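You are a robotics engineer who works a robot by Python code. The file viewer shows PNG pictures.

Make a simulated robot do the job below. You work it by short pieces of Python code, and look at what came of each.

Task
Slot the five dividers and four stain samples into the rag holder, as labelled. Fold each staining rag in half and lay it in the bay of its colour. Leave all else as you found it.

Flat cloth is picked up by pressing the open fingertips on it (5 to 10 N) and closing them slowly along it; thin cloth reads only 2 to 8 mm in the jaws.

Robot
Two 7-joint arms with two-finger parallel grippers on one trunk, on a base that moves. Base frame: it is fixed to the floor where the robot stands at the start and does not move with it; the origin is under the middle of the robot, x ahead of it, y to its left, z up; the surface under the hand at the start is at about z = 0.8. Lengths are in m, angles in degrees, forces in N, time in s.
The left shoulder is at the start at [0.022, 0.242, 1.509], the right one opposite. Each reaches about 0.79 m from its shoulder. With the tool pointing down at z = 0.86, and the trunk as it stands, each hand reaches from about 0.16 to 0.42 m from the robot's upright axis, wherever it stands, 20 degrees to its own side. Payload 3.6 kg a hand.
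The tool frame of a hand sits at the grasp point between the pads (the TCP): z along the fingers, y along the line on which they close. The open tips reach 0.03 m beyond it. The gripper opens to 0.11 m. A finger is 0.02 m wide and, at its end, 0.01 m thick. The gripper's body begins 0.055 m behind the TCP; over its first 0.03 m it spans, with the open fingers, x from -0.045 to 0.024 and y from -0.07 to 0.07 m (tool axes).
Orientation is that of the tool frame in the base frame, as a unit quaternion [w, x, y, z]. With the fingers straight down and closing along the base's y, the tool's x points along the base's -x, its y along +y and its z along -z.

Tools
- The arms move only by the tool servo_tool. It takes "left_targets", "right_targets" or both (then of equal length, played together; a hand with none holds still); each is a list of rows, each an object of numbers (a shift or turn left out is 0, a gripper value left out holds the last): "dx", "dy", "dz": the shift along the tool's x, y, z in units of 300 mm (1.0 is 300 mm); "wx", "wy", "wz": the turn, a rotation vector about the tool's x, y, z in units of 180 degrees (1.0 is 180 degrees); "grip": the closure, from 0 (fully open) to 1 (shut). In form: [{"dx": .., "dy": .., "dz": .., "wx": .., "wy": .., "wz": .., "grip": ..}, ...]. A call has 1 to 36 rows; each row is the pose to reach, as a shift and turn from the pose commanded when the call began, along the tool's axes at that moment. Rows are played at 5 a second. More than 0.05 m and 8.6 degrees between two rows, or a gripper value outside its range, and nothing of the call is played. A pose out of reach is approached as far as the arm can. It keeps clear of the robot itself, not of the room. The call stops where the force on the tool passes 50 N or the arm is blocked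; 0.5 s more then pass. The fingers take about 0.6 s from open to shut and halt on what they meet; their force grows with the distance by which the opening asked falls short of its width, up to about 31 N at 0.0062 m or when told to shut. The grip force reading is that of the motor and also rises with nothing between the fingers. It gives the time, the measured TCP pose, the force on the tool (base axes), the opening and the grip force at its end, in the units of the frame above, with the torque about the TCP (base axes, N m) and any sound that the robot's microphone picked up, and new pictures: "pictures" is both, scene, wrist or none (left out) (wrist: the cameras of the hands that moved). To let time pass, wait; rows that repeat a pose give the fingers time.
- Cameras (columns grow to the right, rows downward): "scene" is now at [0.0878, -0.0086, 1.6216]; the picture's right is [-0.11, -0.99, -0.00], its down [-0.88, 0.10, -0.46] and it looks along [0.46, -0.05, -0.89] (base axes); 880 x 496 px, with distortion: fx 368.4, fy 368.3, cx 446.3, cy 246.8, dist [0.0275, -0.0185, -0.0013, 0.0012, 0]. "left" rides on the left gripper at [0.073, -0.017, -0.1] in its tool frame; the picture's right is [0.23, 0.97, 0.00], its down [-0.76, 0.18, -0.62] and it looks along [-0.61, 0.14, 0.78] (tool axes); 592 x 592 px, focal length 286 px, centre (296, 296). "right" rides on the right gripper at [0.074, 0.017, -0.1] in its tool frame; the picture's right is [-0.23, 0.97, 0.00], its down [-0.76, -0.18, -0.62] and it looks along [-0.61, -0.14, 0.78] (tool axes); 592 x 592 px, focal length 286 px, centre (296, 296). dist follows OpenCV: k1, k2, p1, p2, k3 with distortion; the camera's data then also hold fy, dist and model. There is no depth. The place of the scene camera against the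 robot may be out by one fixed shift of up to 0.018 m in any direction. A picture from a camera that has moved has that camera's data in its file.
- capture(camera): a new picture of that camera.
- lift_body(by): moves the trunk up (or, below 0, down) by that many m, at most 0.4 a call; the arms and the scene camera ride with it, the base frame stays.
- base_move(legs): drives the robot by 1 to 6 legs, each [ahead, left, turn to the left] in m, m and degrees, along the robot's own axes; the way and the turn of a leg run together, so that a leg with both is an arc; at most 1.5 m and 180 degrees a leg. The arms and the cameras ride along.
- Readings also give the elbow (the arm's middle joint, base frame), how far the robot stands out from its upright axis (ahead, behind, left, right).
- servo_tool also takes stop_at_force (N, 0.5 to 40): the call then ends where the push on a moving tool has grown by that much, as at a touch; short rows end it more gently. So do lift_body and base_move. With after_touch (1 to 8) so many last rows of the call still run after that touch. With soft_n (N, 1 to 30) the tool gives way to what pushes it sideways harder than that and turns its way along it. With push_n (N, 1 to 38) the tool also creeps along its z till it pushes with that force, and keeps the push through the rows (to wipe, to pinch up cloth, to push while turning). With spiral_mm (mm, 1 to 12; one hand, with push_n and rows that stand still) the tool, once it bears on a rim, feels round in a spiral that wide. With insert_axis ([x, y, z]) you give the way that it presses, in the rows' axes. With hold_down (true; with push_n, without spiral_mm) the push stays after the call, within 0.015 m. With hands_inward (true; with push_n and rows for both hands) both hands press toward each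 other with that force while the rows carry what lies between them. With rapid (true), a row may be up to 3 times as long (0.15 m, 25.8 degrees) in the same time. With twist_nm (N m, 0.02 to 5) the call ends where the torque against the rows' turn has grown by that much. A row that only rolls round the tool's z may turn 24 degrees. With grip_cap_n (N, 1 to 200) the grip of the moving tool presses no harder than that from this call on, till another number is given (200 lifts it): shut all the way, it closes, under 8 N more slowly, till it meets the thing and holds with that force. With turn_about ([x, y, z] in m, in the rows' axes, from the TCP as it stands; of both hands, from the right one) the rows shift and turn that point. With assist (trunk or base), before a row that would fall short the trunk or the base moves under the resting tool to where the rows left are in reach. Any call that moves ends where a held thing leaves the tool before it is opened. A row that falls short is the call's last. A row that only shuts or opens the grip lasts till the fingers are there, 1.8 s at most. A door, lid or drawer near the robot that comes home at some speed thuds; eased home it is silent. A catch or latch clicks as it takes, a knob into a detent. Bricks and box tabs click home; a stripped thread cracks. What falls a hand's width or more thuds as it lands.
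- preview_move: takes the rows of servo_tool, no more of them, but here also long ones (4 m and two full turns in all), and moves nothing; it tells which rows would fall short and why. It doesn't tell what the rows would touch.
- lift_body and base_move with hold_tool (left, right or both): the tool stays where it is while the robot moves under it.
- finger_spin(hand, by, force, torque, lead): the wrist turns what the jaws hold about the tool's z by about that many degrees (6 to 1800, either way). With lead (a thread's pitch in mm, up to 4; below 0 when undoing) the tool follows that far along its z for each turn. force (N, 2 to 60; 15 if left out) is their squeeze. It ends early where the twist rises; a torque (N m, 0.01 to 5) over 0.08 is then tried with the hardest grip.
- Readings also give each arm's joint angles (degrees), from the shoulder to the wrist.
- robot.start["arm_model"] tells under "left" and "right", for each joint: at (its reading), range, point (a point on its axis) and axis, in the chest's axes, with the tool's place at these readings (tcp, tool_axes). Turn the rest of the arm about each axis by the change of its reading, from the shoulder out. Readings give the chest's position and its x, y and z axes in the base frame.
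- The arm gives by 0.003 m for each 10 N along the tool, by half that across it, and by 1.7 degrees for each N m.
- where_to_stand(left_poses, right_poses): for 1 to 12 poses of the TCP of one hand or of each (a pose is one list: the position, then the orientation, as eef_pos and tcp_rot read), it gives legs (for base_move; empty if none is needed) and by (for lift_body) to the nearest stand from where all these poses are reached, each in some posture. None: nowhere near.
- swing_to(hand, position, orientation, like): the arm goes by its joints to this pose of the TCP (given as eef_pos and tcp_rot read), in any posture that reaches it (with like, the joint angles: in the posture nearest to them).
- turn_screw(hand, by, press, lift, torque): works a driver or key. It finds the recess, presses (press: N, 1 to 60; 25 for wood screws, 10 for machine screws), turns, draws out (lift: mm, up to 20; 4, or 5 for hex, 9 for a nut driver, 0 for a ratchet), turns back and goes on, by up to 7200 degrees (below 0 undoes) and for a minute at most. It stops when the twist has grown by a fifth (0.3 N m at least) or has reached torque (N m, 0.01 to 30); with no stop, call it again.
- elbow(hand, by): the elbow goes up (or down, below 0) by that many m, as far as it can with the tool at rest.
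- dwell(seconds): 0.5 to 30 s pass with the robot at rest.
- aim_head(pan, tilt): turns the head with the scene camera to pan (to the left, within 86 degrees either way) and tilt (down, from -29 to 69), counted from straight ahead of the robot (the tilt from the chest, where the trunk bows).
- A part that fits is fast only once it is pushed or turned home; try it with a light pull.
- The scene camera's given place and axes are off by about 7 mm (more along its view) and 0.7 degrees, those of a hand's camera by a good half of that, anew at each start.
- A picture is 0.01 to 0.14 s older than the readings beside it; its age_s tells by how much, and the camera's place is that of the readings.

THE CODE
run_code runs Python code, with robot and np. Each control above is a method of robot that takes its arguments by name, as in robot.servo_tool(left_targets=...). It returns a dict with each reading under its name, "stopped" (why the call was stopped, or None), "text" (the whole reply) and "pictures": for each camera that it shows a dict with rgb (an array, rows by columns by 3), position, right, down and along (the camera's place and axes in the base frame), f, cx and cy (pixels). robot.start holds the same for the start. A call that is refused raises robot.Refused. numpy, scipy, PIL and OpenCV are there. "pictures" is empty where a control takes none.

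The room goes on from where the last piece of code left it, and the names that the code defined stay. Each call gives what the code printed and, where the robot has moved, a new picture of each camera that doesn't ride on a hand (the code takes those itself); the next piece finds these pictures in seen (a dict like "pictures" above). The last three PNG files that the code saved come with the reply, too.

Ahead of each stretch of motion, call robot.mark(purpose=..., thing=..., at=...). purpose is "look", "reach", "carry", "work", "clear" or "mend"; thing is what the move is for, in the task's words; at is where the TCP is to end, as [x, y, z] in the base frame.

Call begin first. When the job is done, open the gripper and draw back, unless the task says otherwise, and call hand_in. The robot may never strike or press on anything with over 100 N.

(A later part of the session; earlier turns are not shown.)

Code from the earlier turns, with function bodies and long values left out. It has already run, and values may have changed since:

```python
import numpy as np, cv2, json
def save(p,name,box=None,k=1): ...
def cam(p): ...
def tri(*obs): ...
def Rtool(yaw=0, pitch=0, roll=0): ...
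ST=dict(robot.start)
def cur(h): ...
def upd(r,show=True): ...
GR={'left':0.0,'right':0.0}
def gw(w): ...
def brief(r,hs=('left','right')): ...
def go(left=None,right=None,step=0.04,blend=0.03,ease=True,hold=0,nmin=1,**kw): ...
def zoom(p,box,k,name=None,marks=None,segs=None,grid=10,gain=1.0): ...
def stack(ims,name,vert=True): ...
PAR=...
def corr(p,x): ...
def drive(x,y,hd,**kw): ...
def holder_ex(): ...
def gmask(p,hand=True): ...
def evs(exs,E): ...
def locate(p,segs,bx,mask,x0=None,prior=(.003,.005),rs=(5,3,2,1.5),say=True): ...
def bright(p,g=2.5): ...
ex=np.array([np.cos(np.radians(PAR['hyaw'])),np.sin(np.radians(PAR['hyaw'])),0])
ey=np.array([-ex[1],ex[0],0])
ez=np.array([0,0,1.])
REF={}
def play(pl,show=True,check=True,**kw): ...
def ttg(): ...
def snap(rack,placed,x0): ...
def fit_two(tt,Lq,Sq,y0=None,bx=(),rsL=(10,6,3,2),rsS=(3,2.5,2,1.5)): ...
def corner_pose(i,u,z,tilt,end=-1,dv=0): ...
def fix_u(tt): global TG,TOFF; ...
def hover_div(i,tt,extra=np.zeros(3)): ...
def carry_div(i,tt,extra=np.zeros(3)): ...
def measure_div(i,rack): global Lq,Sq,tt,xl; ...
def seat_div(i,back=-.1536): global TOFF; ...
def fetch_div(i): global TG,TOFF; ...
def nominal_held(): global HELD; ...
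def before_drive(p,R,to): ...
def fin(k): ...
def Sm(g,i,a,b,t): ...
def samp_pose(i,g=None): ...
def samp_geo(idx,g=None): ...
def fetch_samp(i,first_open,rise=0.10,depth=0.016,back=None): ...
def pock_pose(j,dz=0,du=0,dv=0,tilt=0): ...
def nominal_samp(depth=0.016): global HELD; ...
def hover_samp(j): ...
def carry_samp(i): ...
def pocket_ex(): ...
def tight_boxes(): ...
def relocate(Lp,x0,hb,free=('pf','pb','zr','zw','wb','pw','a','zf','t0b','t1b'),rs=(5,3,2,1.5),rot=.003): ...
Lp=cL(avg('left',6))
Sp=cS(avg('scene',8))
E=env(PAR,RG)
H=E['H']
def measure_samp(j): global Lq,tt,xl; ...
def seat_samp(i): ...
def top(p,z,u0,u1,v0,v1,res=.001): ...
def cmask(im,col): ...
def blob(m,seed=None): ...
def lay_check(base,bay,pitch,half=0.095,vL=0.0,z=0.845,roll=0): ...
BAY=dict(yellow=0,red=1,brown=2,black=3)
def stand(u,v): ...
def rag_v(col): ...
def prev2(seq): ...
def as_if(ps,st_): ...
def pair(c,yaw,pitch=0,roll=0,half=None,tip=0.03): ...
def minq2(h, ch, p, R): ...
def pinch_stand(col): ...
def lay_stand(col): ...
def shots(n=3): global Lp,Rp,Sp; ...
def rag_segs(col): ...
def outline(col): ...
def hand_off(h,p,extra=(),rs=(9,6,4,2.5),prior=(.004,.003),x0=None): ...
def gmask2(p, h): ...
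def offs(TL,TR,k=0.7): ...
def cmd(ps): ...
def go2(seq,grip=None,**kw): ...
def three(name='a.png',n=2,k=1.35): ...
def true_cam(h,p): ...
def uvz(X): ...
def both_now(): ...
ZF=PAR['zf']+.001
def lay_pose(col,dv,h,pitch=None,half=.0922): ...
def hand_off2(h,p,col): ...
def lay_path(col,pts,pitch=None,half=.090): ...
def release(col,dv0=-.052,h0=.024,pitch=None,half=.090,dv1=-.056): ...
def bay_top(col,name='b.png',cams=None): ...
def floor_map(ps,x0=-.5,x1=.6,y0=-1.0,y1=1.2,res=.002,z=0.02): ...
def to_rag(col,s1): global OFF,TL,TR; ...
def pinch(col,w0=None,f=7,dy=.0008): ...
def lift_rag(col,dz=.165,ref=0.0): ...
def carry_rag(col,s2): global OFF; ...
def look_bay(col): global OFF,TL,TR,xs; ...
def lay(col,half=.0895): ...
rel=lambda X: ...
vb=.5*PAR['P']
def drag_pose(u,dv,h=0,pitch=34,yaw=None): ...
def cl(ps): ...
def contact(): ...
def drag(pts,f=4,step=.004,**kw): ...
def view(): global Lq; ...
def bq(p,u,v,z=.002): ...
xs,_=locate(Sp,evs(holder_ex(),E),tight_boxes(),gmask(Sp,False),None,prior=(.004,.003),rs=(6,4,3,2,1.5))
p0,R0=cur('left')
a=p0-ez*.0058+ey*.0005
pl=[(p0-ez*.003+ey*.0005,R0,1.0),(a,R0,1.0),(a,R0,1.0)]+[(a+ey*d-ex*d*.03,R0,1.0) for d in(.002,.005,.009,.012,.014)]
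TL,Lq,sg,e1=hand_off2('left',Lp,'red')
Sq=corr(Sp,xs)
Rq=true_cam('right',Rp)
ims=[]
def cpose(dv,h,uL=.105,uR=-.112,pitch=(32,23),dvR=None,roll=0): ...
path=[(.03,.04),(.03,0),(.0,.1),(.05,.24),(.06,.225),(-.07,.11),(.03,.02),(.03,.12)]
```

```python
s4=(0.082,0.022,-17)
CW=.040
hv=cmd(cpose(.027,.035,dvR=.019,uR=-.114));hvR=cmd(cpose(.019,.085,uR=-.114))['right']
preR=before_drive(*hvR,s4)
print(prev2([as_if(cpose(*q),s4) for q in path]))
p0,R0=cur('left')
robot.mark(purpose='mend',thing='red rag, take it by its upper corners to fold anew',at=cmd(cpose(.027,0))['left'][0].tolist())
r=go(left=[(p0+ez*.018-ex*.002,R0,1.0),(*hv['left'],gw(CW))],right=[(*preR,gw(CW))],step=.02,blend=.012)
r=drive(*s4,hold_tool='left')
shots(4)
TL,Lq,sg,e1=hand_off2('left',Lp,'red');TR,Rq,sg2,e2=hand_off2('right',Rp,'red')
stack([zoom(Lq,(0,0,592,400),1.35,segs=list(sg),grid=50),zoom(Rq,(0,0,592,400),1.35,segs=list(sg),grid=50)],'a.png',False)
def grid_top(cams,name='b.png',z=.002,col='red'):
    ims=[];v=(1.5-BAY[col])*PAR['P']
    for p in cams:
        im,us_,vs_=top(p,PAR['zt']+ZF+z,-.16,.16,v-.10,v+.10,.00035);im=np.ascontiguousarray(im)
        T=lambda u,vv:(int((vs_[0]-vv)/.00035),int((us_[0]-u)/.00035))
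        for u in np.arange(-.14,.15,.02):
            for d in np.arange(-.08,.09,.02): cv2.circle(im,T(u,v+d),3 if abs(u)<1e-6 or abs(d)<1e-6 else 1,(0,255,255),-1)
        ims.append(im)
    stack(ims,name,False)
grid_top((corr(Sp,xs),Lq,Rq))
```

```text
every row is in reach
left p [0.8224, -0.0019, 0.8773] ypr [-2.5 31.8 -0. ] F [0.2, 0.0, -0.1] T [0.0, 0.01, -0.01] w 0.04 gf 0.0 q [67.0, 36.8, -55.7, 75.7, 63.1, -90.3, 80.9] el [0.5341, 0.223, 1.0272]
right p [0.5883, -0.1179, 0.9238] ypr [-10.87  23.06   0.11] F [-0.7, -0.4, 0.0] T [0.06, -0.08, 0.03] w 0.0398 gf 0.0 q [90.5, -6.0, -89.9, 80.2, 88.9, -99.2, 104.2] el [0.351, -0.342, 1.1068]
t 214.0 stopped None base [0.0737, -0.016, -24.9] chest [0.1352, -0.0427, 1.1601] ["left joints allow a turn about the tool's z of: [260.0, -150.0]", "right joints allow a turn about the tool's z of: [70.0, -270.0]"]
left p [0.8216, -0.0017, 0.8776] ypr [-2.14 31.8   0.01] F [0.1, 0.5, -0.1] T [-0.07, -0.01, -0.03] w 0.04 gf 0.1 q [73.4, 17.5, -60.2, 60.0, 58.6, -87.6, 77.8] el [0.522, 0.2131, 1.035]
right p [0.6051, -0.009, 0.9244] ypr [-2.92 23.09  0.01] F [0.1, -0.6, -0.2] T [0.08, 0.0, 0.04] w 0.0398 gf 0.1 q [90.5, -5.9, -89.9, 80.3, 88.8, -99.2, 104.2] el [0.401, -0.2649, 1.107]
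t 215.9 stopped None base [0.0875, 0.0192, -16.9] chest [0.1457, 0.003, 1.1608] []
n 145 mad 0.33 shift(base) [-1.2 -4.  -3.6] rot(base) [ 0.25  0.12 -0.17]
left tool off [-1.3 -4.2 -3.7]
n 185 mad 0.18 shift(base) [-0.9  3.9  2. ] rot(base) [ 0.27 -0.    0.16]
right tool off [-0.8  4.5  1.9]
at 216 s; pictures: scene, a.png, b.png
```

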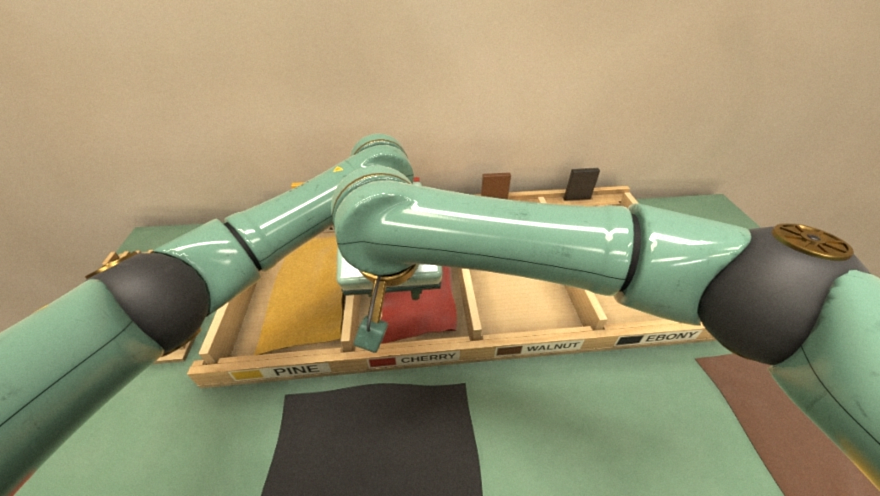

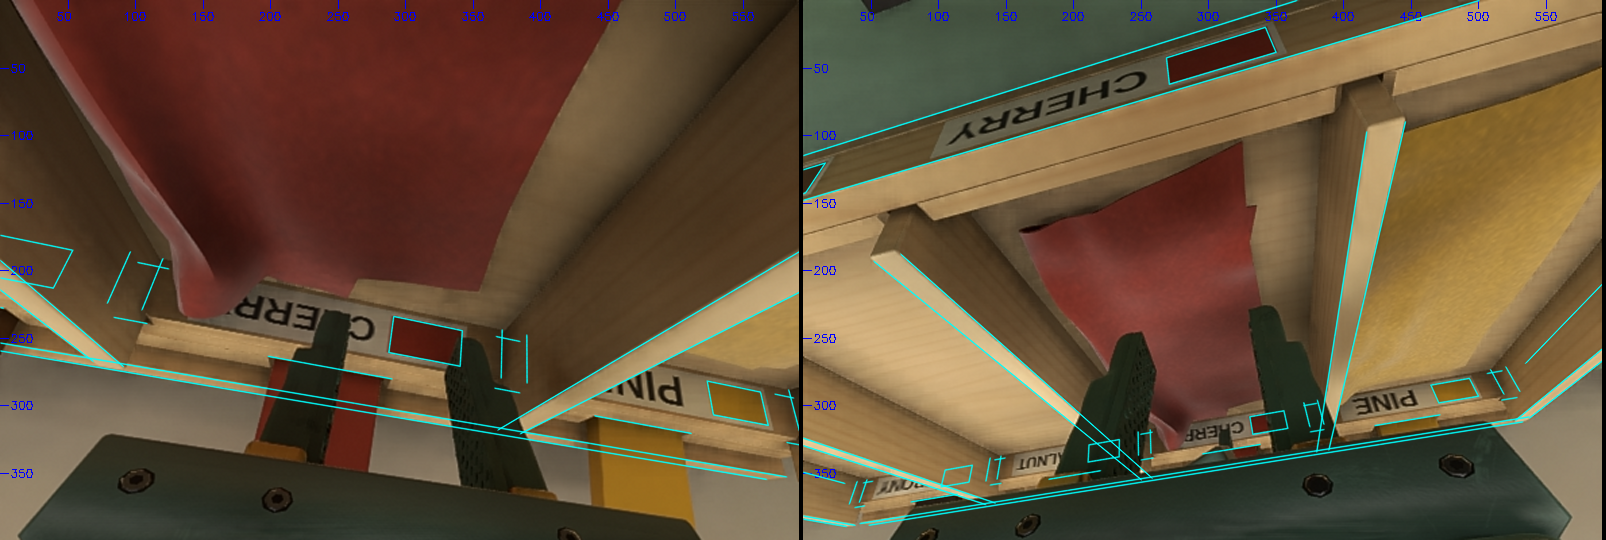

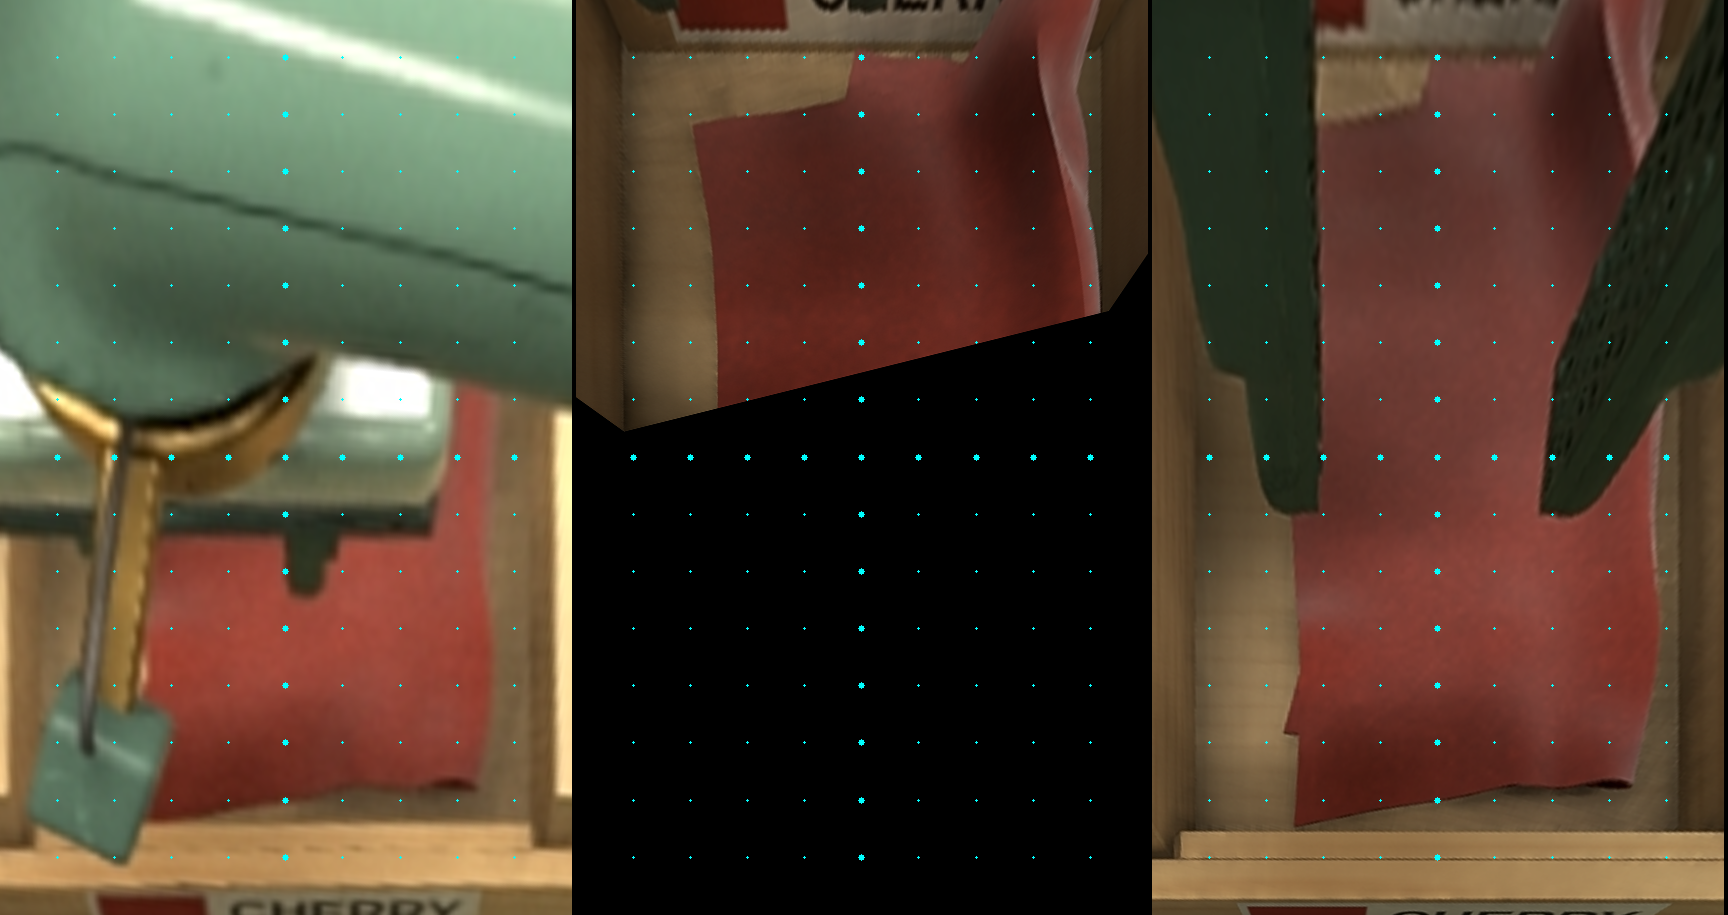

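```python
OFF=offs(TL,TR,.6)
CW=.036
tg=cmd(cpose(.0305,.0035,uL=.1035,uR=-.1155,dvR=.021))
robot.mark(purpose='mend',thing='red rag, pinch its upper corners',at=tg['left'][0].tolist())
r=go2([cmd(cpose(.0305,.025,uL=.1035,uR=-.1155,dvR=.021)),tg],grip=gw(CW),step=.025,blend=.01)
rows=[{'grip':gw(CW)}]*4+[{'grip':gw(w)} for w in np.arange(CW-.004,.0115,-.004)]+[{'grip':1.0}]*2
r=robot.servo_tool(left_targets=rows,right_targets=rows,push_n=6);upd(r,False);brief(r);GR['left']=GR['right']=1.0
def con(h):
    p,R=cur(h);R=OFF[h][1]@R;return uvz(p+OFF[h][0]+.03*R[:,2]+.01*R[:,0])-[0,vb*1000,ZF*1000]
print(con('left'),con('right'))
shots(3);stack([zoom(bright(Lp,1.3),(100,60,500,340),2,grid=0),zoom(bright(Rp,1.3),(100,60,500,340),2,grid=0)],'a.png',False)
```

```text
left p [0.8205, 0.0007, 0.8469] ypr [-2.79 32.3  -0.15] F [0.0, 0.4, 0.2] T [-0.04, 0.0, -0.02] w 0.0361 gf 0.1 q [70.9, 17.3, -61.2, 58.1, 55.2, -82.1, 76.0] el [0.517, 0.2131, 1.022]
right p [0.6061, -0.0069, 0.8421] ypr [-2.95 23.09 -0.1 ] F [-0.1, -0.5, 0.0] T [0.07, -0.02, 0.03] w 0.0368 gf 0.1 q [81.6, -7.6, -94.4, 73.9, 77.4, -90.2, 99.8] el [0.39, -0.2522, 1.0599]
t 217.4 stopped None base [0.0875, 0.0191, -16.9] chest [0.1455, 0.0025, 1.1608] ["left joints allow a turn about the tool's z of: [250.0, -110.0]", "right joints allow a turn about the tool's z of: [90.0, -210.0]"]
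left p [0.8231, -0.0003, 0.8461] ypr [-2.77 32.17 -0.51] F [-0.6, -0.6, 6.5] T [-0.1, -0.04, -0.03] w 0.0031 gf 5.7 q [71.2, 16.7, -60.9, 56.3, 55.1, -80.7, 74.6] el [0.5173, 0.209, 1.023]
right p [0.6071, -0.0077, 0.8409] ypr [-2.92 23.2   0.01] F [0.2, -1.4, 6.8] T [0.02, -0.05, 0.02] w 0.0027 gf 6.5 q [81.3, -7.6, -94.3, 73.3, 77.0, -89.8, 99.2] el [0.3899, -0.2519, 1.0581]
t 224.9 stopped None base [0.0875, 0.0191, -16.9] chest [0.1445, 0.0025, 1.1608] ["left joints allow a turn about the tool's z of: [250.0, -110.0]", "right joints allow a turn about the tool's z of: [90.0, -210.0]"]
[106.3     28.4935   2.4799] [-113.9      19.9935    2.1799]
at 225 s; pictures: scene, a.png
```

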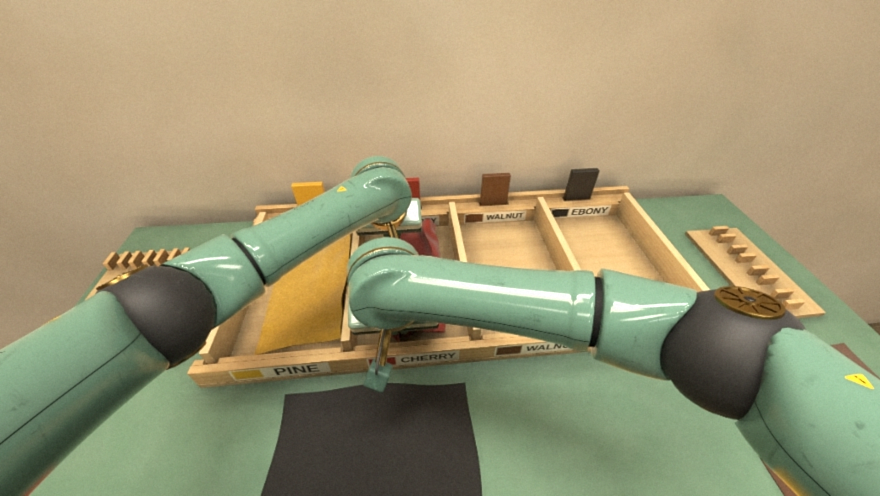

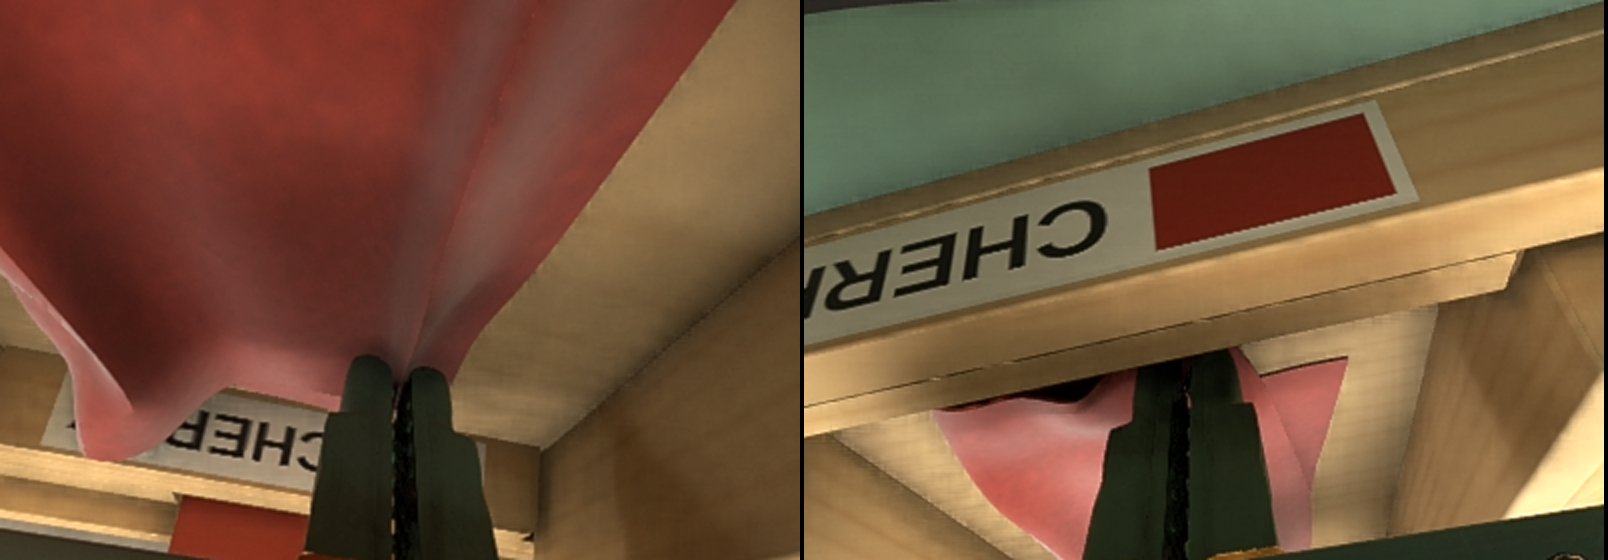

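```python
r=robot.capture(camera='left');print(r['text'][:1500]);print([k for k in r])
shots(4)
stack([zoom(bright(Lp,1.8),(240,190,360,300),6.5,grid=10),zoom(bright(Rp,1.8),(240,190,360,300),6.5,grid=10)],'a.png',False)
grid_top((corr(Sp,xs),true_cam('left',Lp),true_cam('right',Rp)))
```

```text
taken
['stopped', 'text', 'taken', 'pictures']
at 225 s; pictures: a.png, b.png
```

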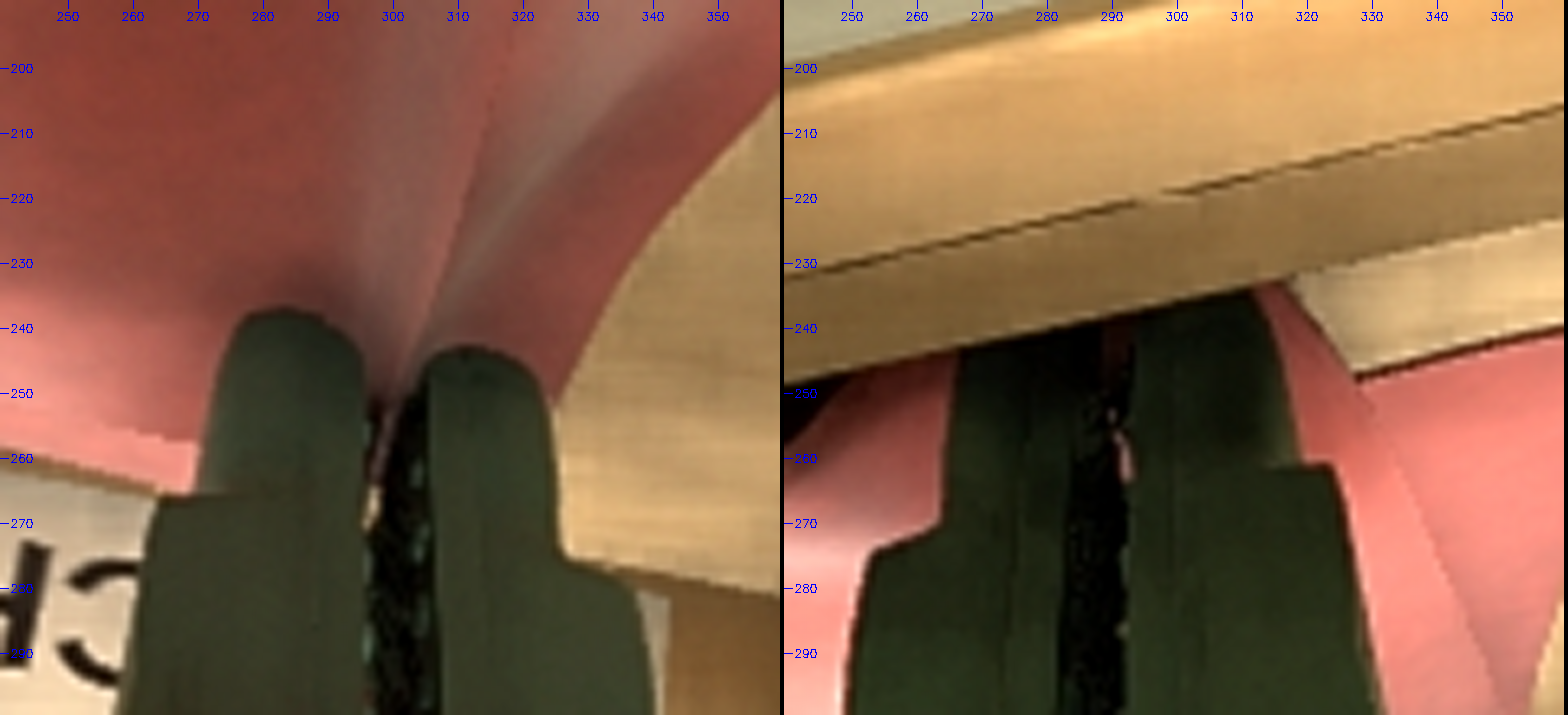

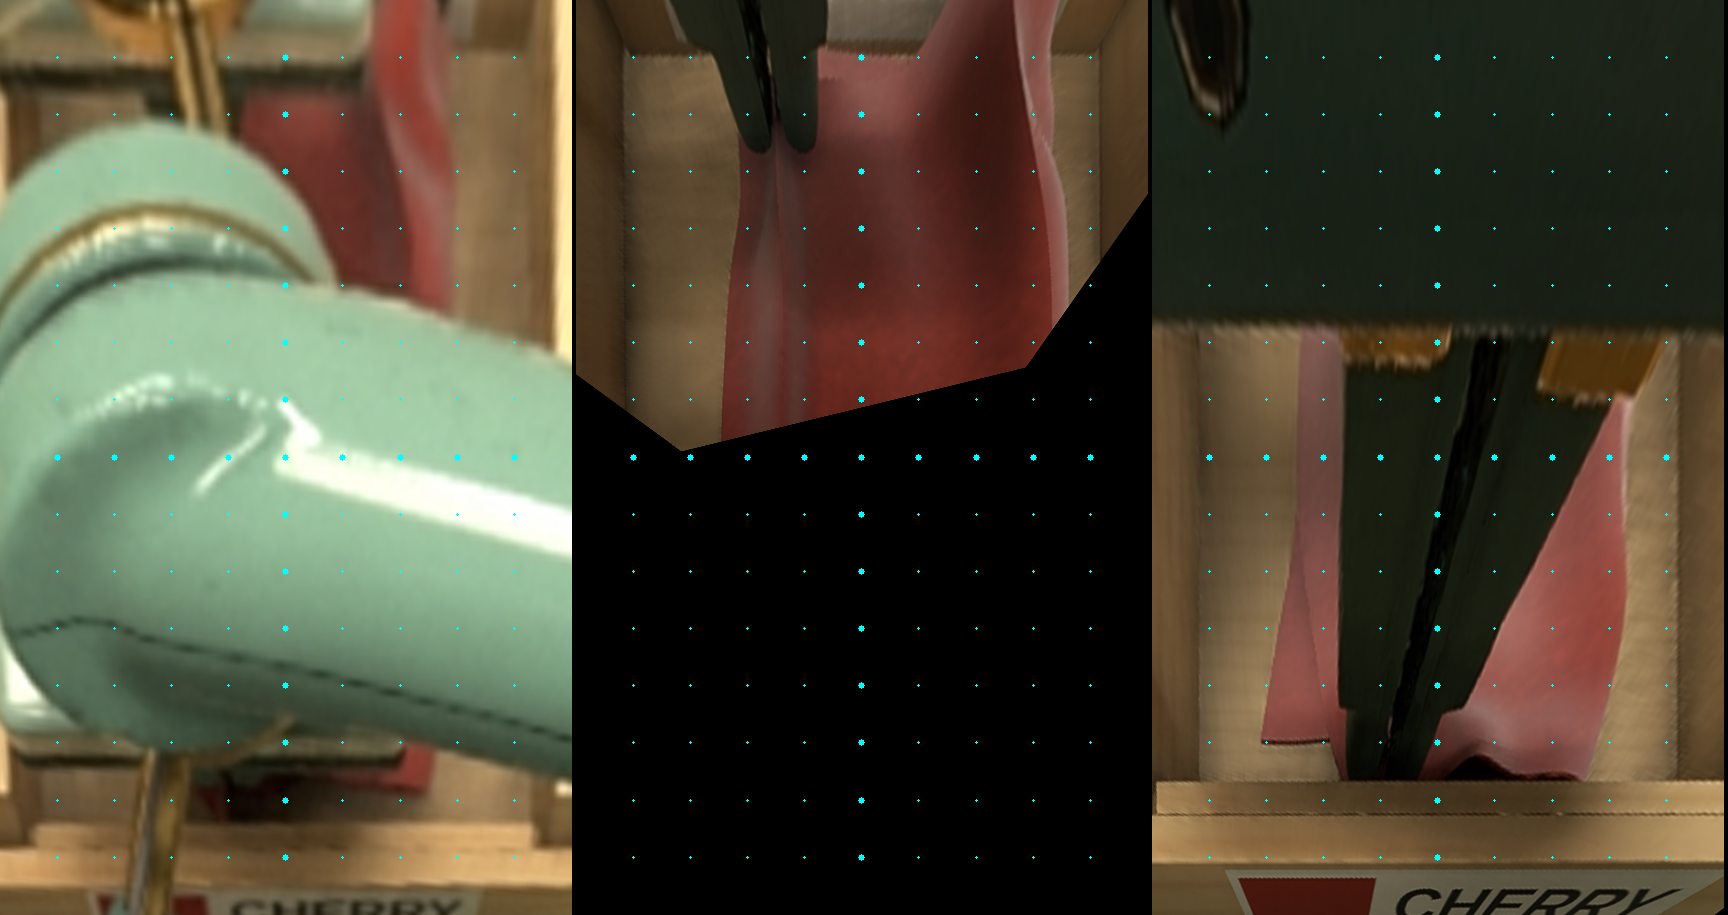

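```python
UL,UR=.1055,-.1135
def cp(dv,h,dvR=None,uL=None,uR=None,**kw): return cmd(cpose(dv,h,uL=UL if uL is None else uL,uR=UR if uR is None else uR,dvR=dvR,**kw))
b0=both_now()
for h in b0:REF[h]=(b0[h][0]-ez*.003,b0[h][1])
robot.mark(purpose='mend',thing='red rag, lift it clear by its upper corners',at=cp(.04,.225)['left'][0].tolist())
r=go2([cp(.029,.05,dvR=.023)],grip=1.0,step=.014)
print(con('left'),con('right'))
shots(3);stack([zoom(bright(Lp,1.3),(50,0,550,360),1.6,grid=0),zoom(bright(Rp,1.3),(50,0,550,360),1.6,grid=0)],'a.png',False)
```

```text
left p [0.8233, 0.0012, 0.8929] ypr [-2.22 32.05  0.16] F [0.0, 0.6, -0.3] T [-0.07, 0.0, -0.04] w 0.0029 gf 5.1 q [73.8, 17.9, -58.2, 61.3, 59.3, -90.3, 77.5] el [0.524, 0.2152, 1.038]
right p [0.6081, -0.0038, 0.8893] ypr [-2.76 22.85 -0.38] F [0.1, -0.6, -0.2] T [0.09, -0.02, 0.03] w 0.0025 gf 5.8 q [86.1, -7.7, -91.1, 76.3, 83.7, -96.4, 101.7] el [0.397, -0.2533, 1.0841]
t 226.3 stopped None base [0.0875, 0.0191, -16.9] chest [0.1455, 0.0024, 1.1608] ["left joints allow a turn about the tool's z of: [250.0, -100.0]", "right joints allow a turn about the tool's z of: [70.0, -200.0]"]
[106.3     30.3935  49.2799] [-113.3      23.6935   50.5799]
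at 226 s; pictures: scene, a.png
```

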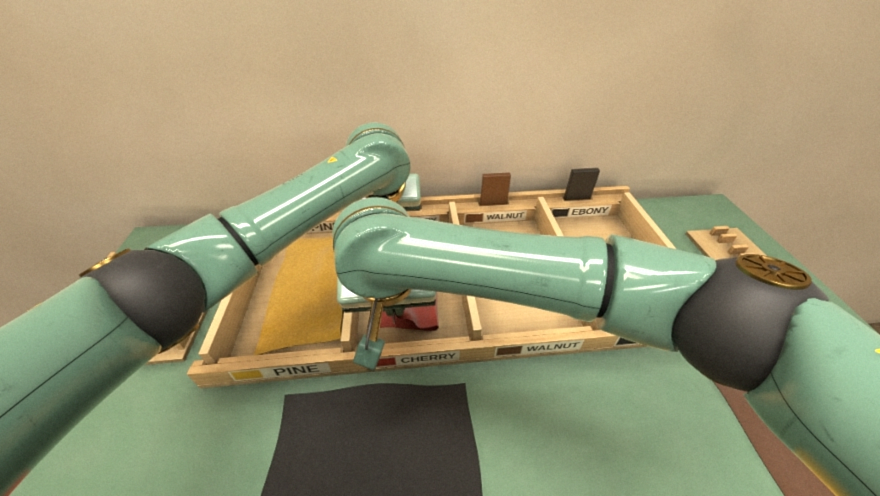

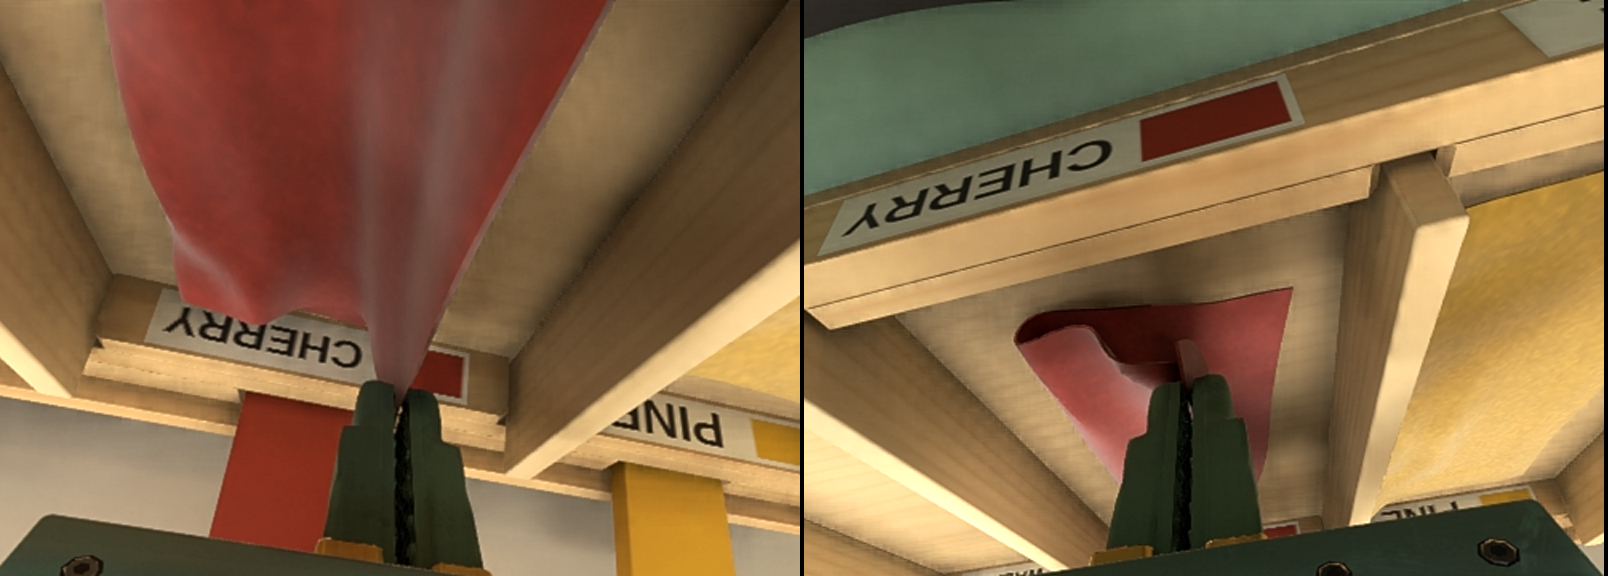

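```python
r=go2([cp(.035,.12,dvR=.033),cp(.045,.222)],step=.022)
print(con('left'),con('right'))
shots(3);stack([zoom(bright(Lp,1.3),(0,0,592,380),1.35,grid=50),zoom(bright(Rp,1.3),(0,0,592,380),1.35,grid=50)],'a.png',False)
save(Sp,'c.png',(280,130,560,400),3.5)
```

```text
left p [0.8232, 0.0155, 1.0651] ypr [-2.87 31.83 -0.02] F [-0.3, 0.5, -0.2] T [-0.07, 0.01, -0.04] w 0.0029 gf 4.9 q [88.0, 19.4, -51.1, 66.2, 77.4, -115.2, 82.7] el [0.5451, 0.219, 1.1141]
right p [0.6088, 0.0169, 1.0604] ypr [-2.83 22.96 -0.13] F [0.6, -0.4, -0.6] T [0.05, -0.01, 0.01] w 0.0025 gf 6.4 q [104.8, -11.9, -80.7, 73.5, 107.0, -112.1, 106.3] el [0.405, -0.2329, 1.1879]
t 228.7 stopped None base [0.0875, 0.0191, -16.9] chest [0.1454, 0.0024, 1.161] ["left joints allow a turn about the tool's z of: [250.0, -90.0]", "right joints allow a turn about the tool's z of: [70.0, -200.0]"]
[105.5     44.4935 221.4799] [-113.5      44.4935  221.6799]
at 229 s; pictures: scene, a.png, c.png
```

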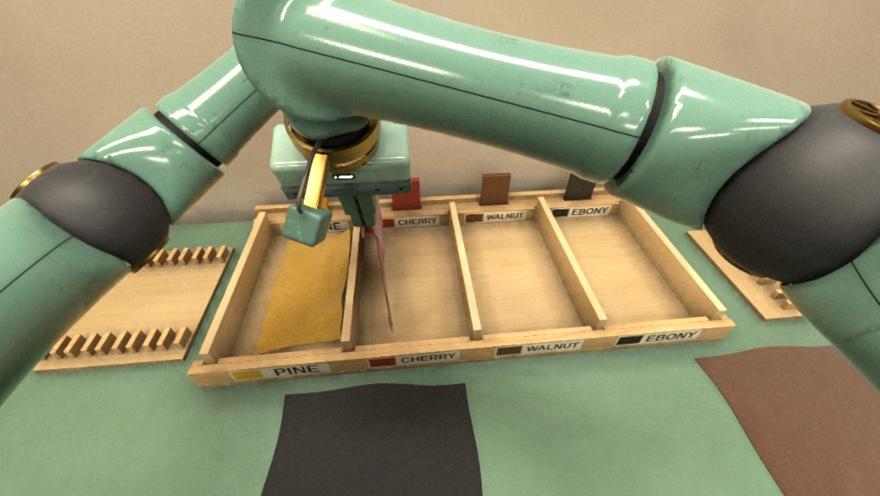

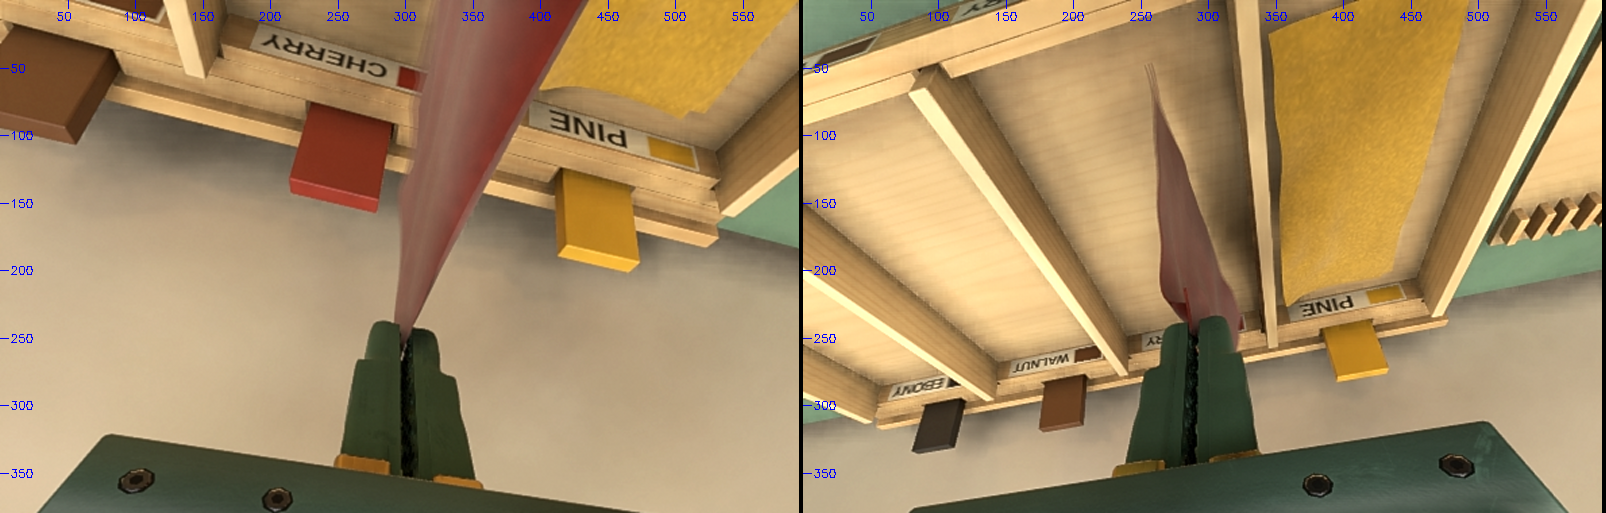

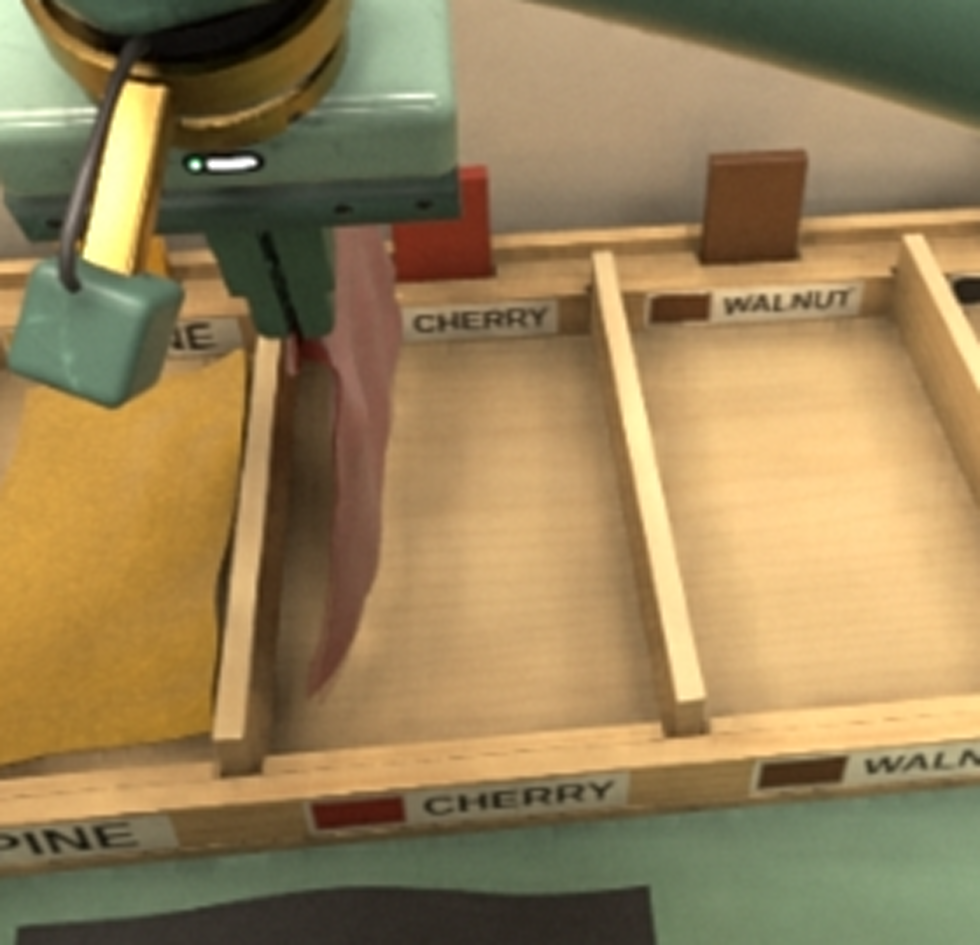

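```python
a1=robot.capture(camera='scene')['pictures']['scene'];a2=robot.capture(camera='scene')['pictures']['scene']
shots(2)
TR,Rq,sg2,e2=hand_off2('right',Rp,'red')
xs,_=locate(Sp,evs(holder_ex(),E),tight_boxes(),gmask(Sp,False),None,prior=(.004,.003),rs=(6,4,3,2,1.5));Sq=corr(Sp,xs)
stack([zoom(a1,(340,190,420,350),6,grid=10),zoom(Sq,(340,190,420,350),6,grid=10),zoom(bright(Rq,1.2),(220,20,350,260),4,grid=20)],'a.png',False)
```

```text
n 307 mad 0.17 shift(base) [-1.9  3.8  2.2] rot(base) [ 0.09 -0.06  0.29]
right tool off [-1.7  4.4  2.3]
n 176 mad 0.17 shift(base) [ 0.7  0.2 -0.6] rot(base) [ 0.04  0.03 -0.01]
at 231 s; pictures: a.png
```

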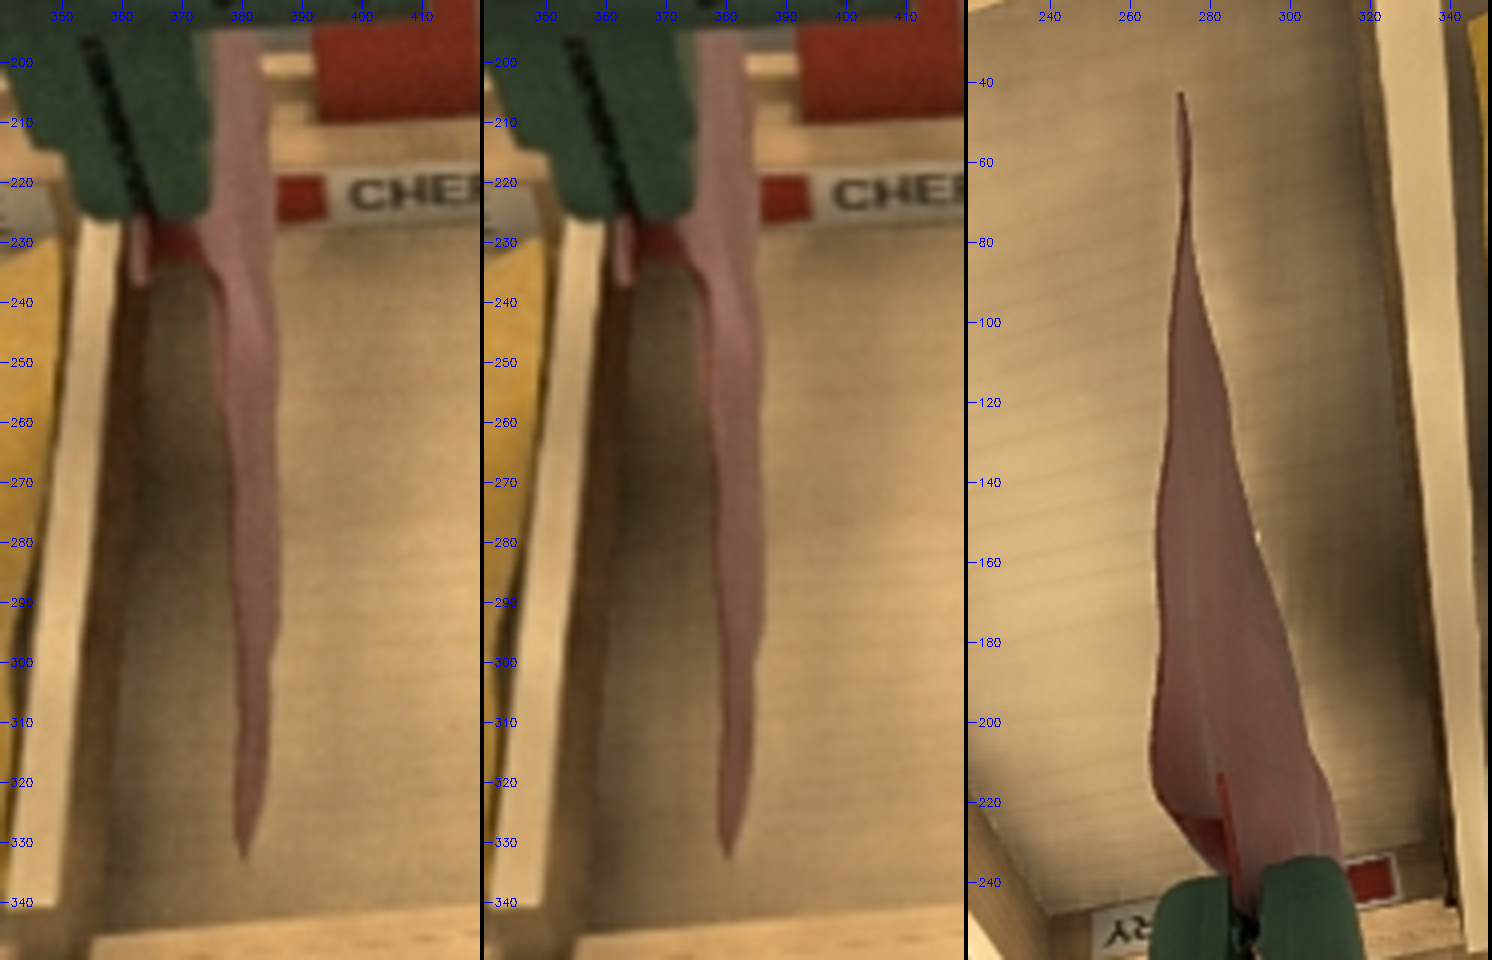

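```python
X,e=tri((Sq,380.3,333),(Rq,272.7,42.5));print(uvz(X)-[0,vb*1000,ZF*1000],e)
X,e=tri((Sq,363,237.5),(Rq,283,212.5));print('flap corner',uvz(X)-[0,vb*1000,ZF*1000],e)
print(uvz(cam(Sq)[0])-[0,vb*1000,ZF*1000],uvz(cam(Rq)[0])-[0,vb*1000,ZF*1000])
for z in(0,.01,.02,.03): print(z,bq(Sq,380.3,333,z),bq(Rq,272.7,42.5,z))
# quasi-static 2D strip with floor friction, for a rough idea of the lay
from scipy.optimize import minimize
def strip_sim(path,L=.212,c=.02,mu=.5,n=40,steps=60):
    ds=L/n;th=np.full(n,-np.pi/2)+.02*np.linspace(0,1,n)  # angle from +v axis
    P=np.array(path);s=np.r_[0,np.cumsum(np.linalg.norm(np.diff(P,axis=0),axis=1))]
    def pos(th,h): return h[0]+ds*np.cumsum(np.cos(th)),h[1]+ds*np.cumsum(np.sin(th))
    x0,z0=pos(th,P[0]);out=[];K=2e4
    for t in np.linspace(0,s[-1],steps):
        h=(np.interp(t,s,P[:,0]),np.interp(t,s,P[:,1]))
        for it in range(2):
            N=K*ds*np.maximum(0,-(z0 if it==0 else z)) if (it or len(out)) else np.zeros(n)
            def f(th):
                x,z=pos(th,h);d=np.diff(np.r_[-np.pi/2,th]);pen=np.minimum(z,0);sl=np.sqrt((x-x0)**2+1e-9)
                E_=.5*c**3/ds*(d**2).sum()+ds*z.sum()+.5*K*ds*(pen**2).sum()+(mu*N*sl).sum()
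                gx=mu*N*(x-x0)/sl;gz=ds+K*ds*pen
                g=c**3/ds*(d-np.r_[d[1:],0])+ds*(-np.sin(th)*np.cumsum(gx[::-1])[::-1]+np.cos(th)*np.cumsum(gz[::-1])[::-1])
                return E_*1e4,g*1e4
            th=minimize(f,th,jac=True,method='L-BFGS-B',options=dict(maxiter=800)).x;x,z=pos(th,h)
        x0,z0=x,z;out.append((np.r_[h[0],x],np.r_[h[1],z]))
    return out
def draw(outs,name):
    ims=[]
    for out in outs:
        im=np.full((540,440,3),255,np.uint8);T=lambda x,z:np.c_[220-x*2000,520-z*2000].astype(np.int32)
        for s_ in(1,-1):cv2.polylines(im,[T(np.array([s_*.0855,s_*.0855]),np.array([0,.053]))],False,(0,0,0),2)
        for i,(x,z) in enumerate(out):
            if i%4==0 or i==len(out)-1: cv2.polylines(im,[T(x,z)],False,(255*i//len(out),0,255-255*i//len(out)),1,cv2.LINE_AA)
        ims.append(im)
    stack(ims,name,False)
pth=[(.045,.222),(.075,.222),(.055,.205),(.0,.175),(-.045,.13),(-.055,.10)]
outs=[strip_sim(pth,c=c_,mu=m_) for c_,m_ in((.015,.4),(.025,.4),(.015,.8),(.025,.8))]
for o in outs:print([round(q[0][-1]*1000) for q in o[::6]],round(o[-1][0][-1]*1000))
draw(outs,'a.png')
```

```text
[-122.5      47.4935   21.7799] [0.0002, 0.0002]
flap corner [-128.6      44.7935  217.8799] [0.0001, 0.0001]
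[-445.2     -11.7065  492.7799] [-226.6      62.0935  318.3799]
0 [-107.5      50.0935] [-115.       46.5935]
0.01 [-114.3      48.7935] [-118.5      47.0935]
0.02 [-121.2      47.5935] [-122.       47.5935]
0.03 [-128.1      46.2935] [-125.5      48.0935]
[45, 67, 65, 65, 64, 68, 67, 67, 67, 67] 67
[45, 67, 65, 65, 65, 65, 65, 65, 65, 65] 65
[45, 67, 65, 65, 65, 75, 75, 75, 74, 74] 74
[45, 67, 65, 65, 65, 65, 65, 65, 65, 65] 65
at 231 s; pictures: a.png
```

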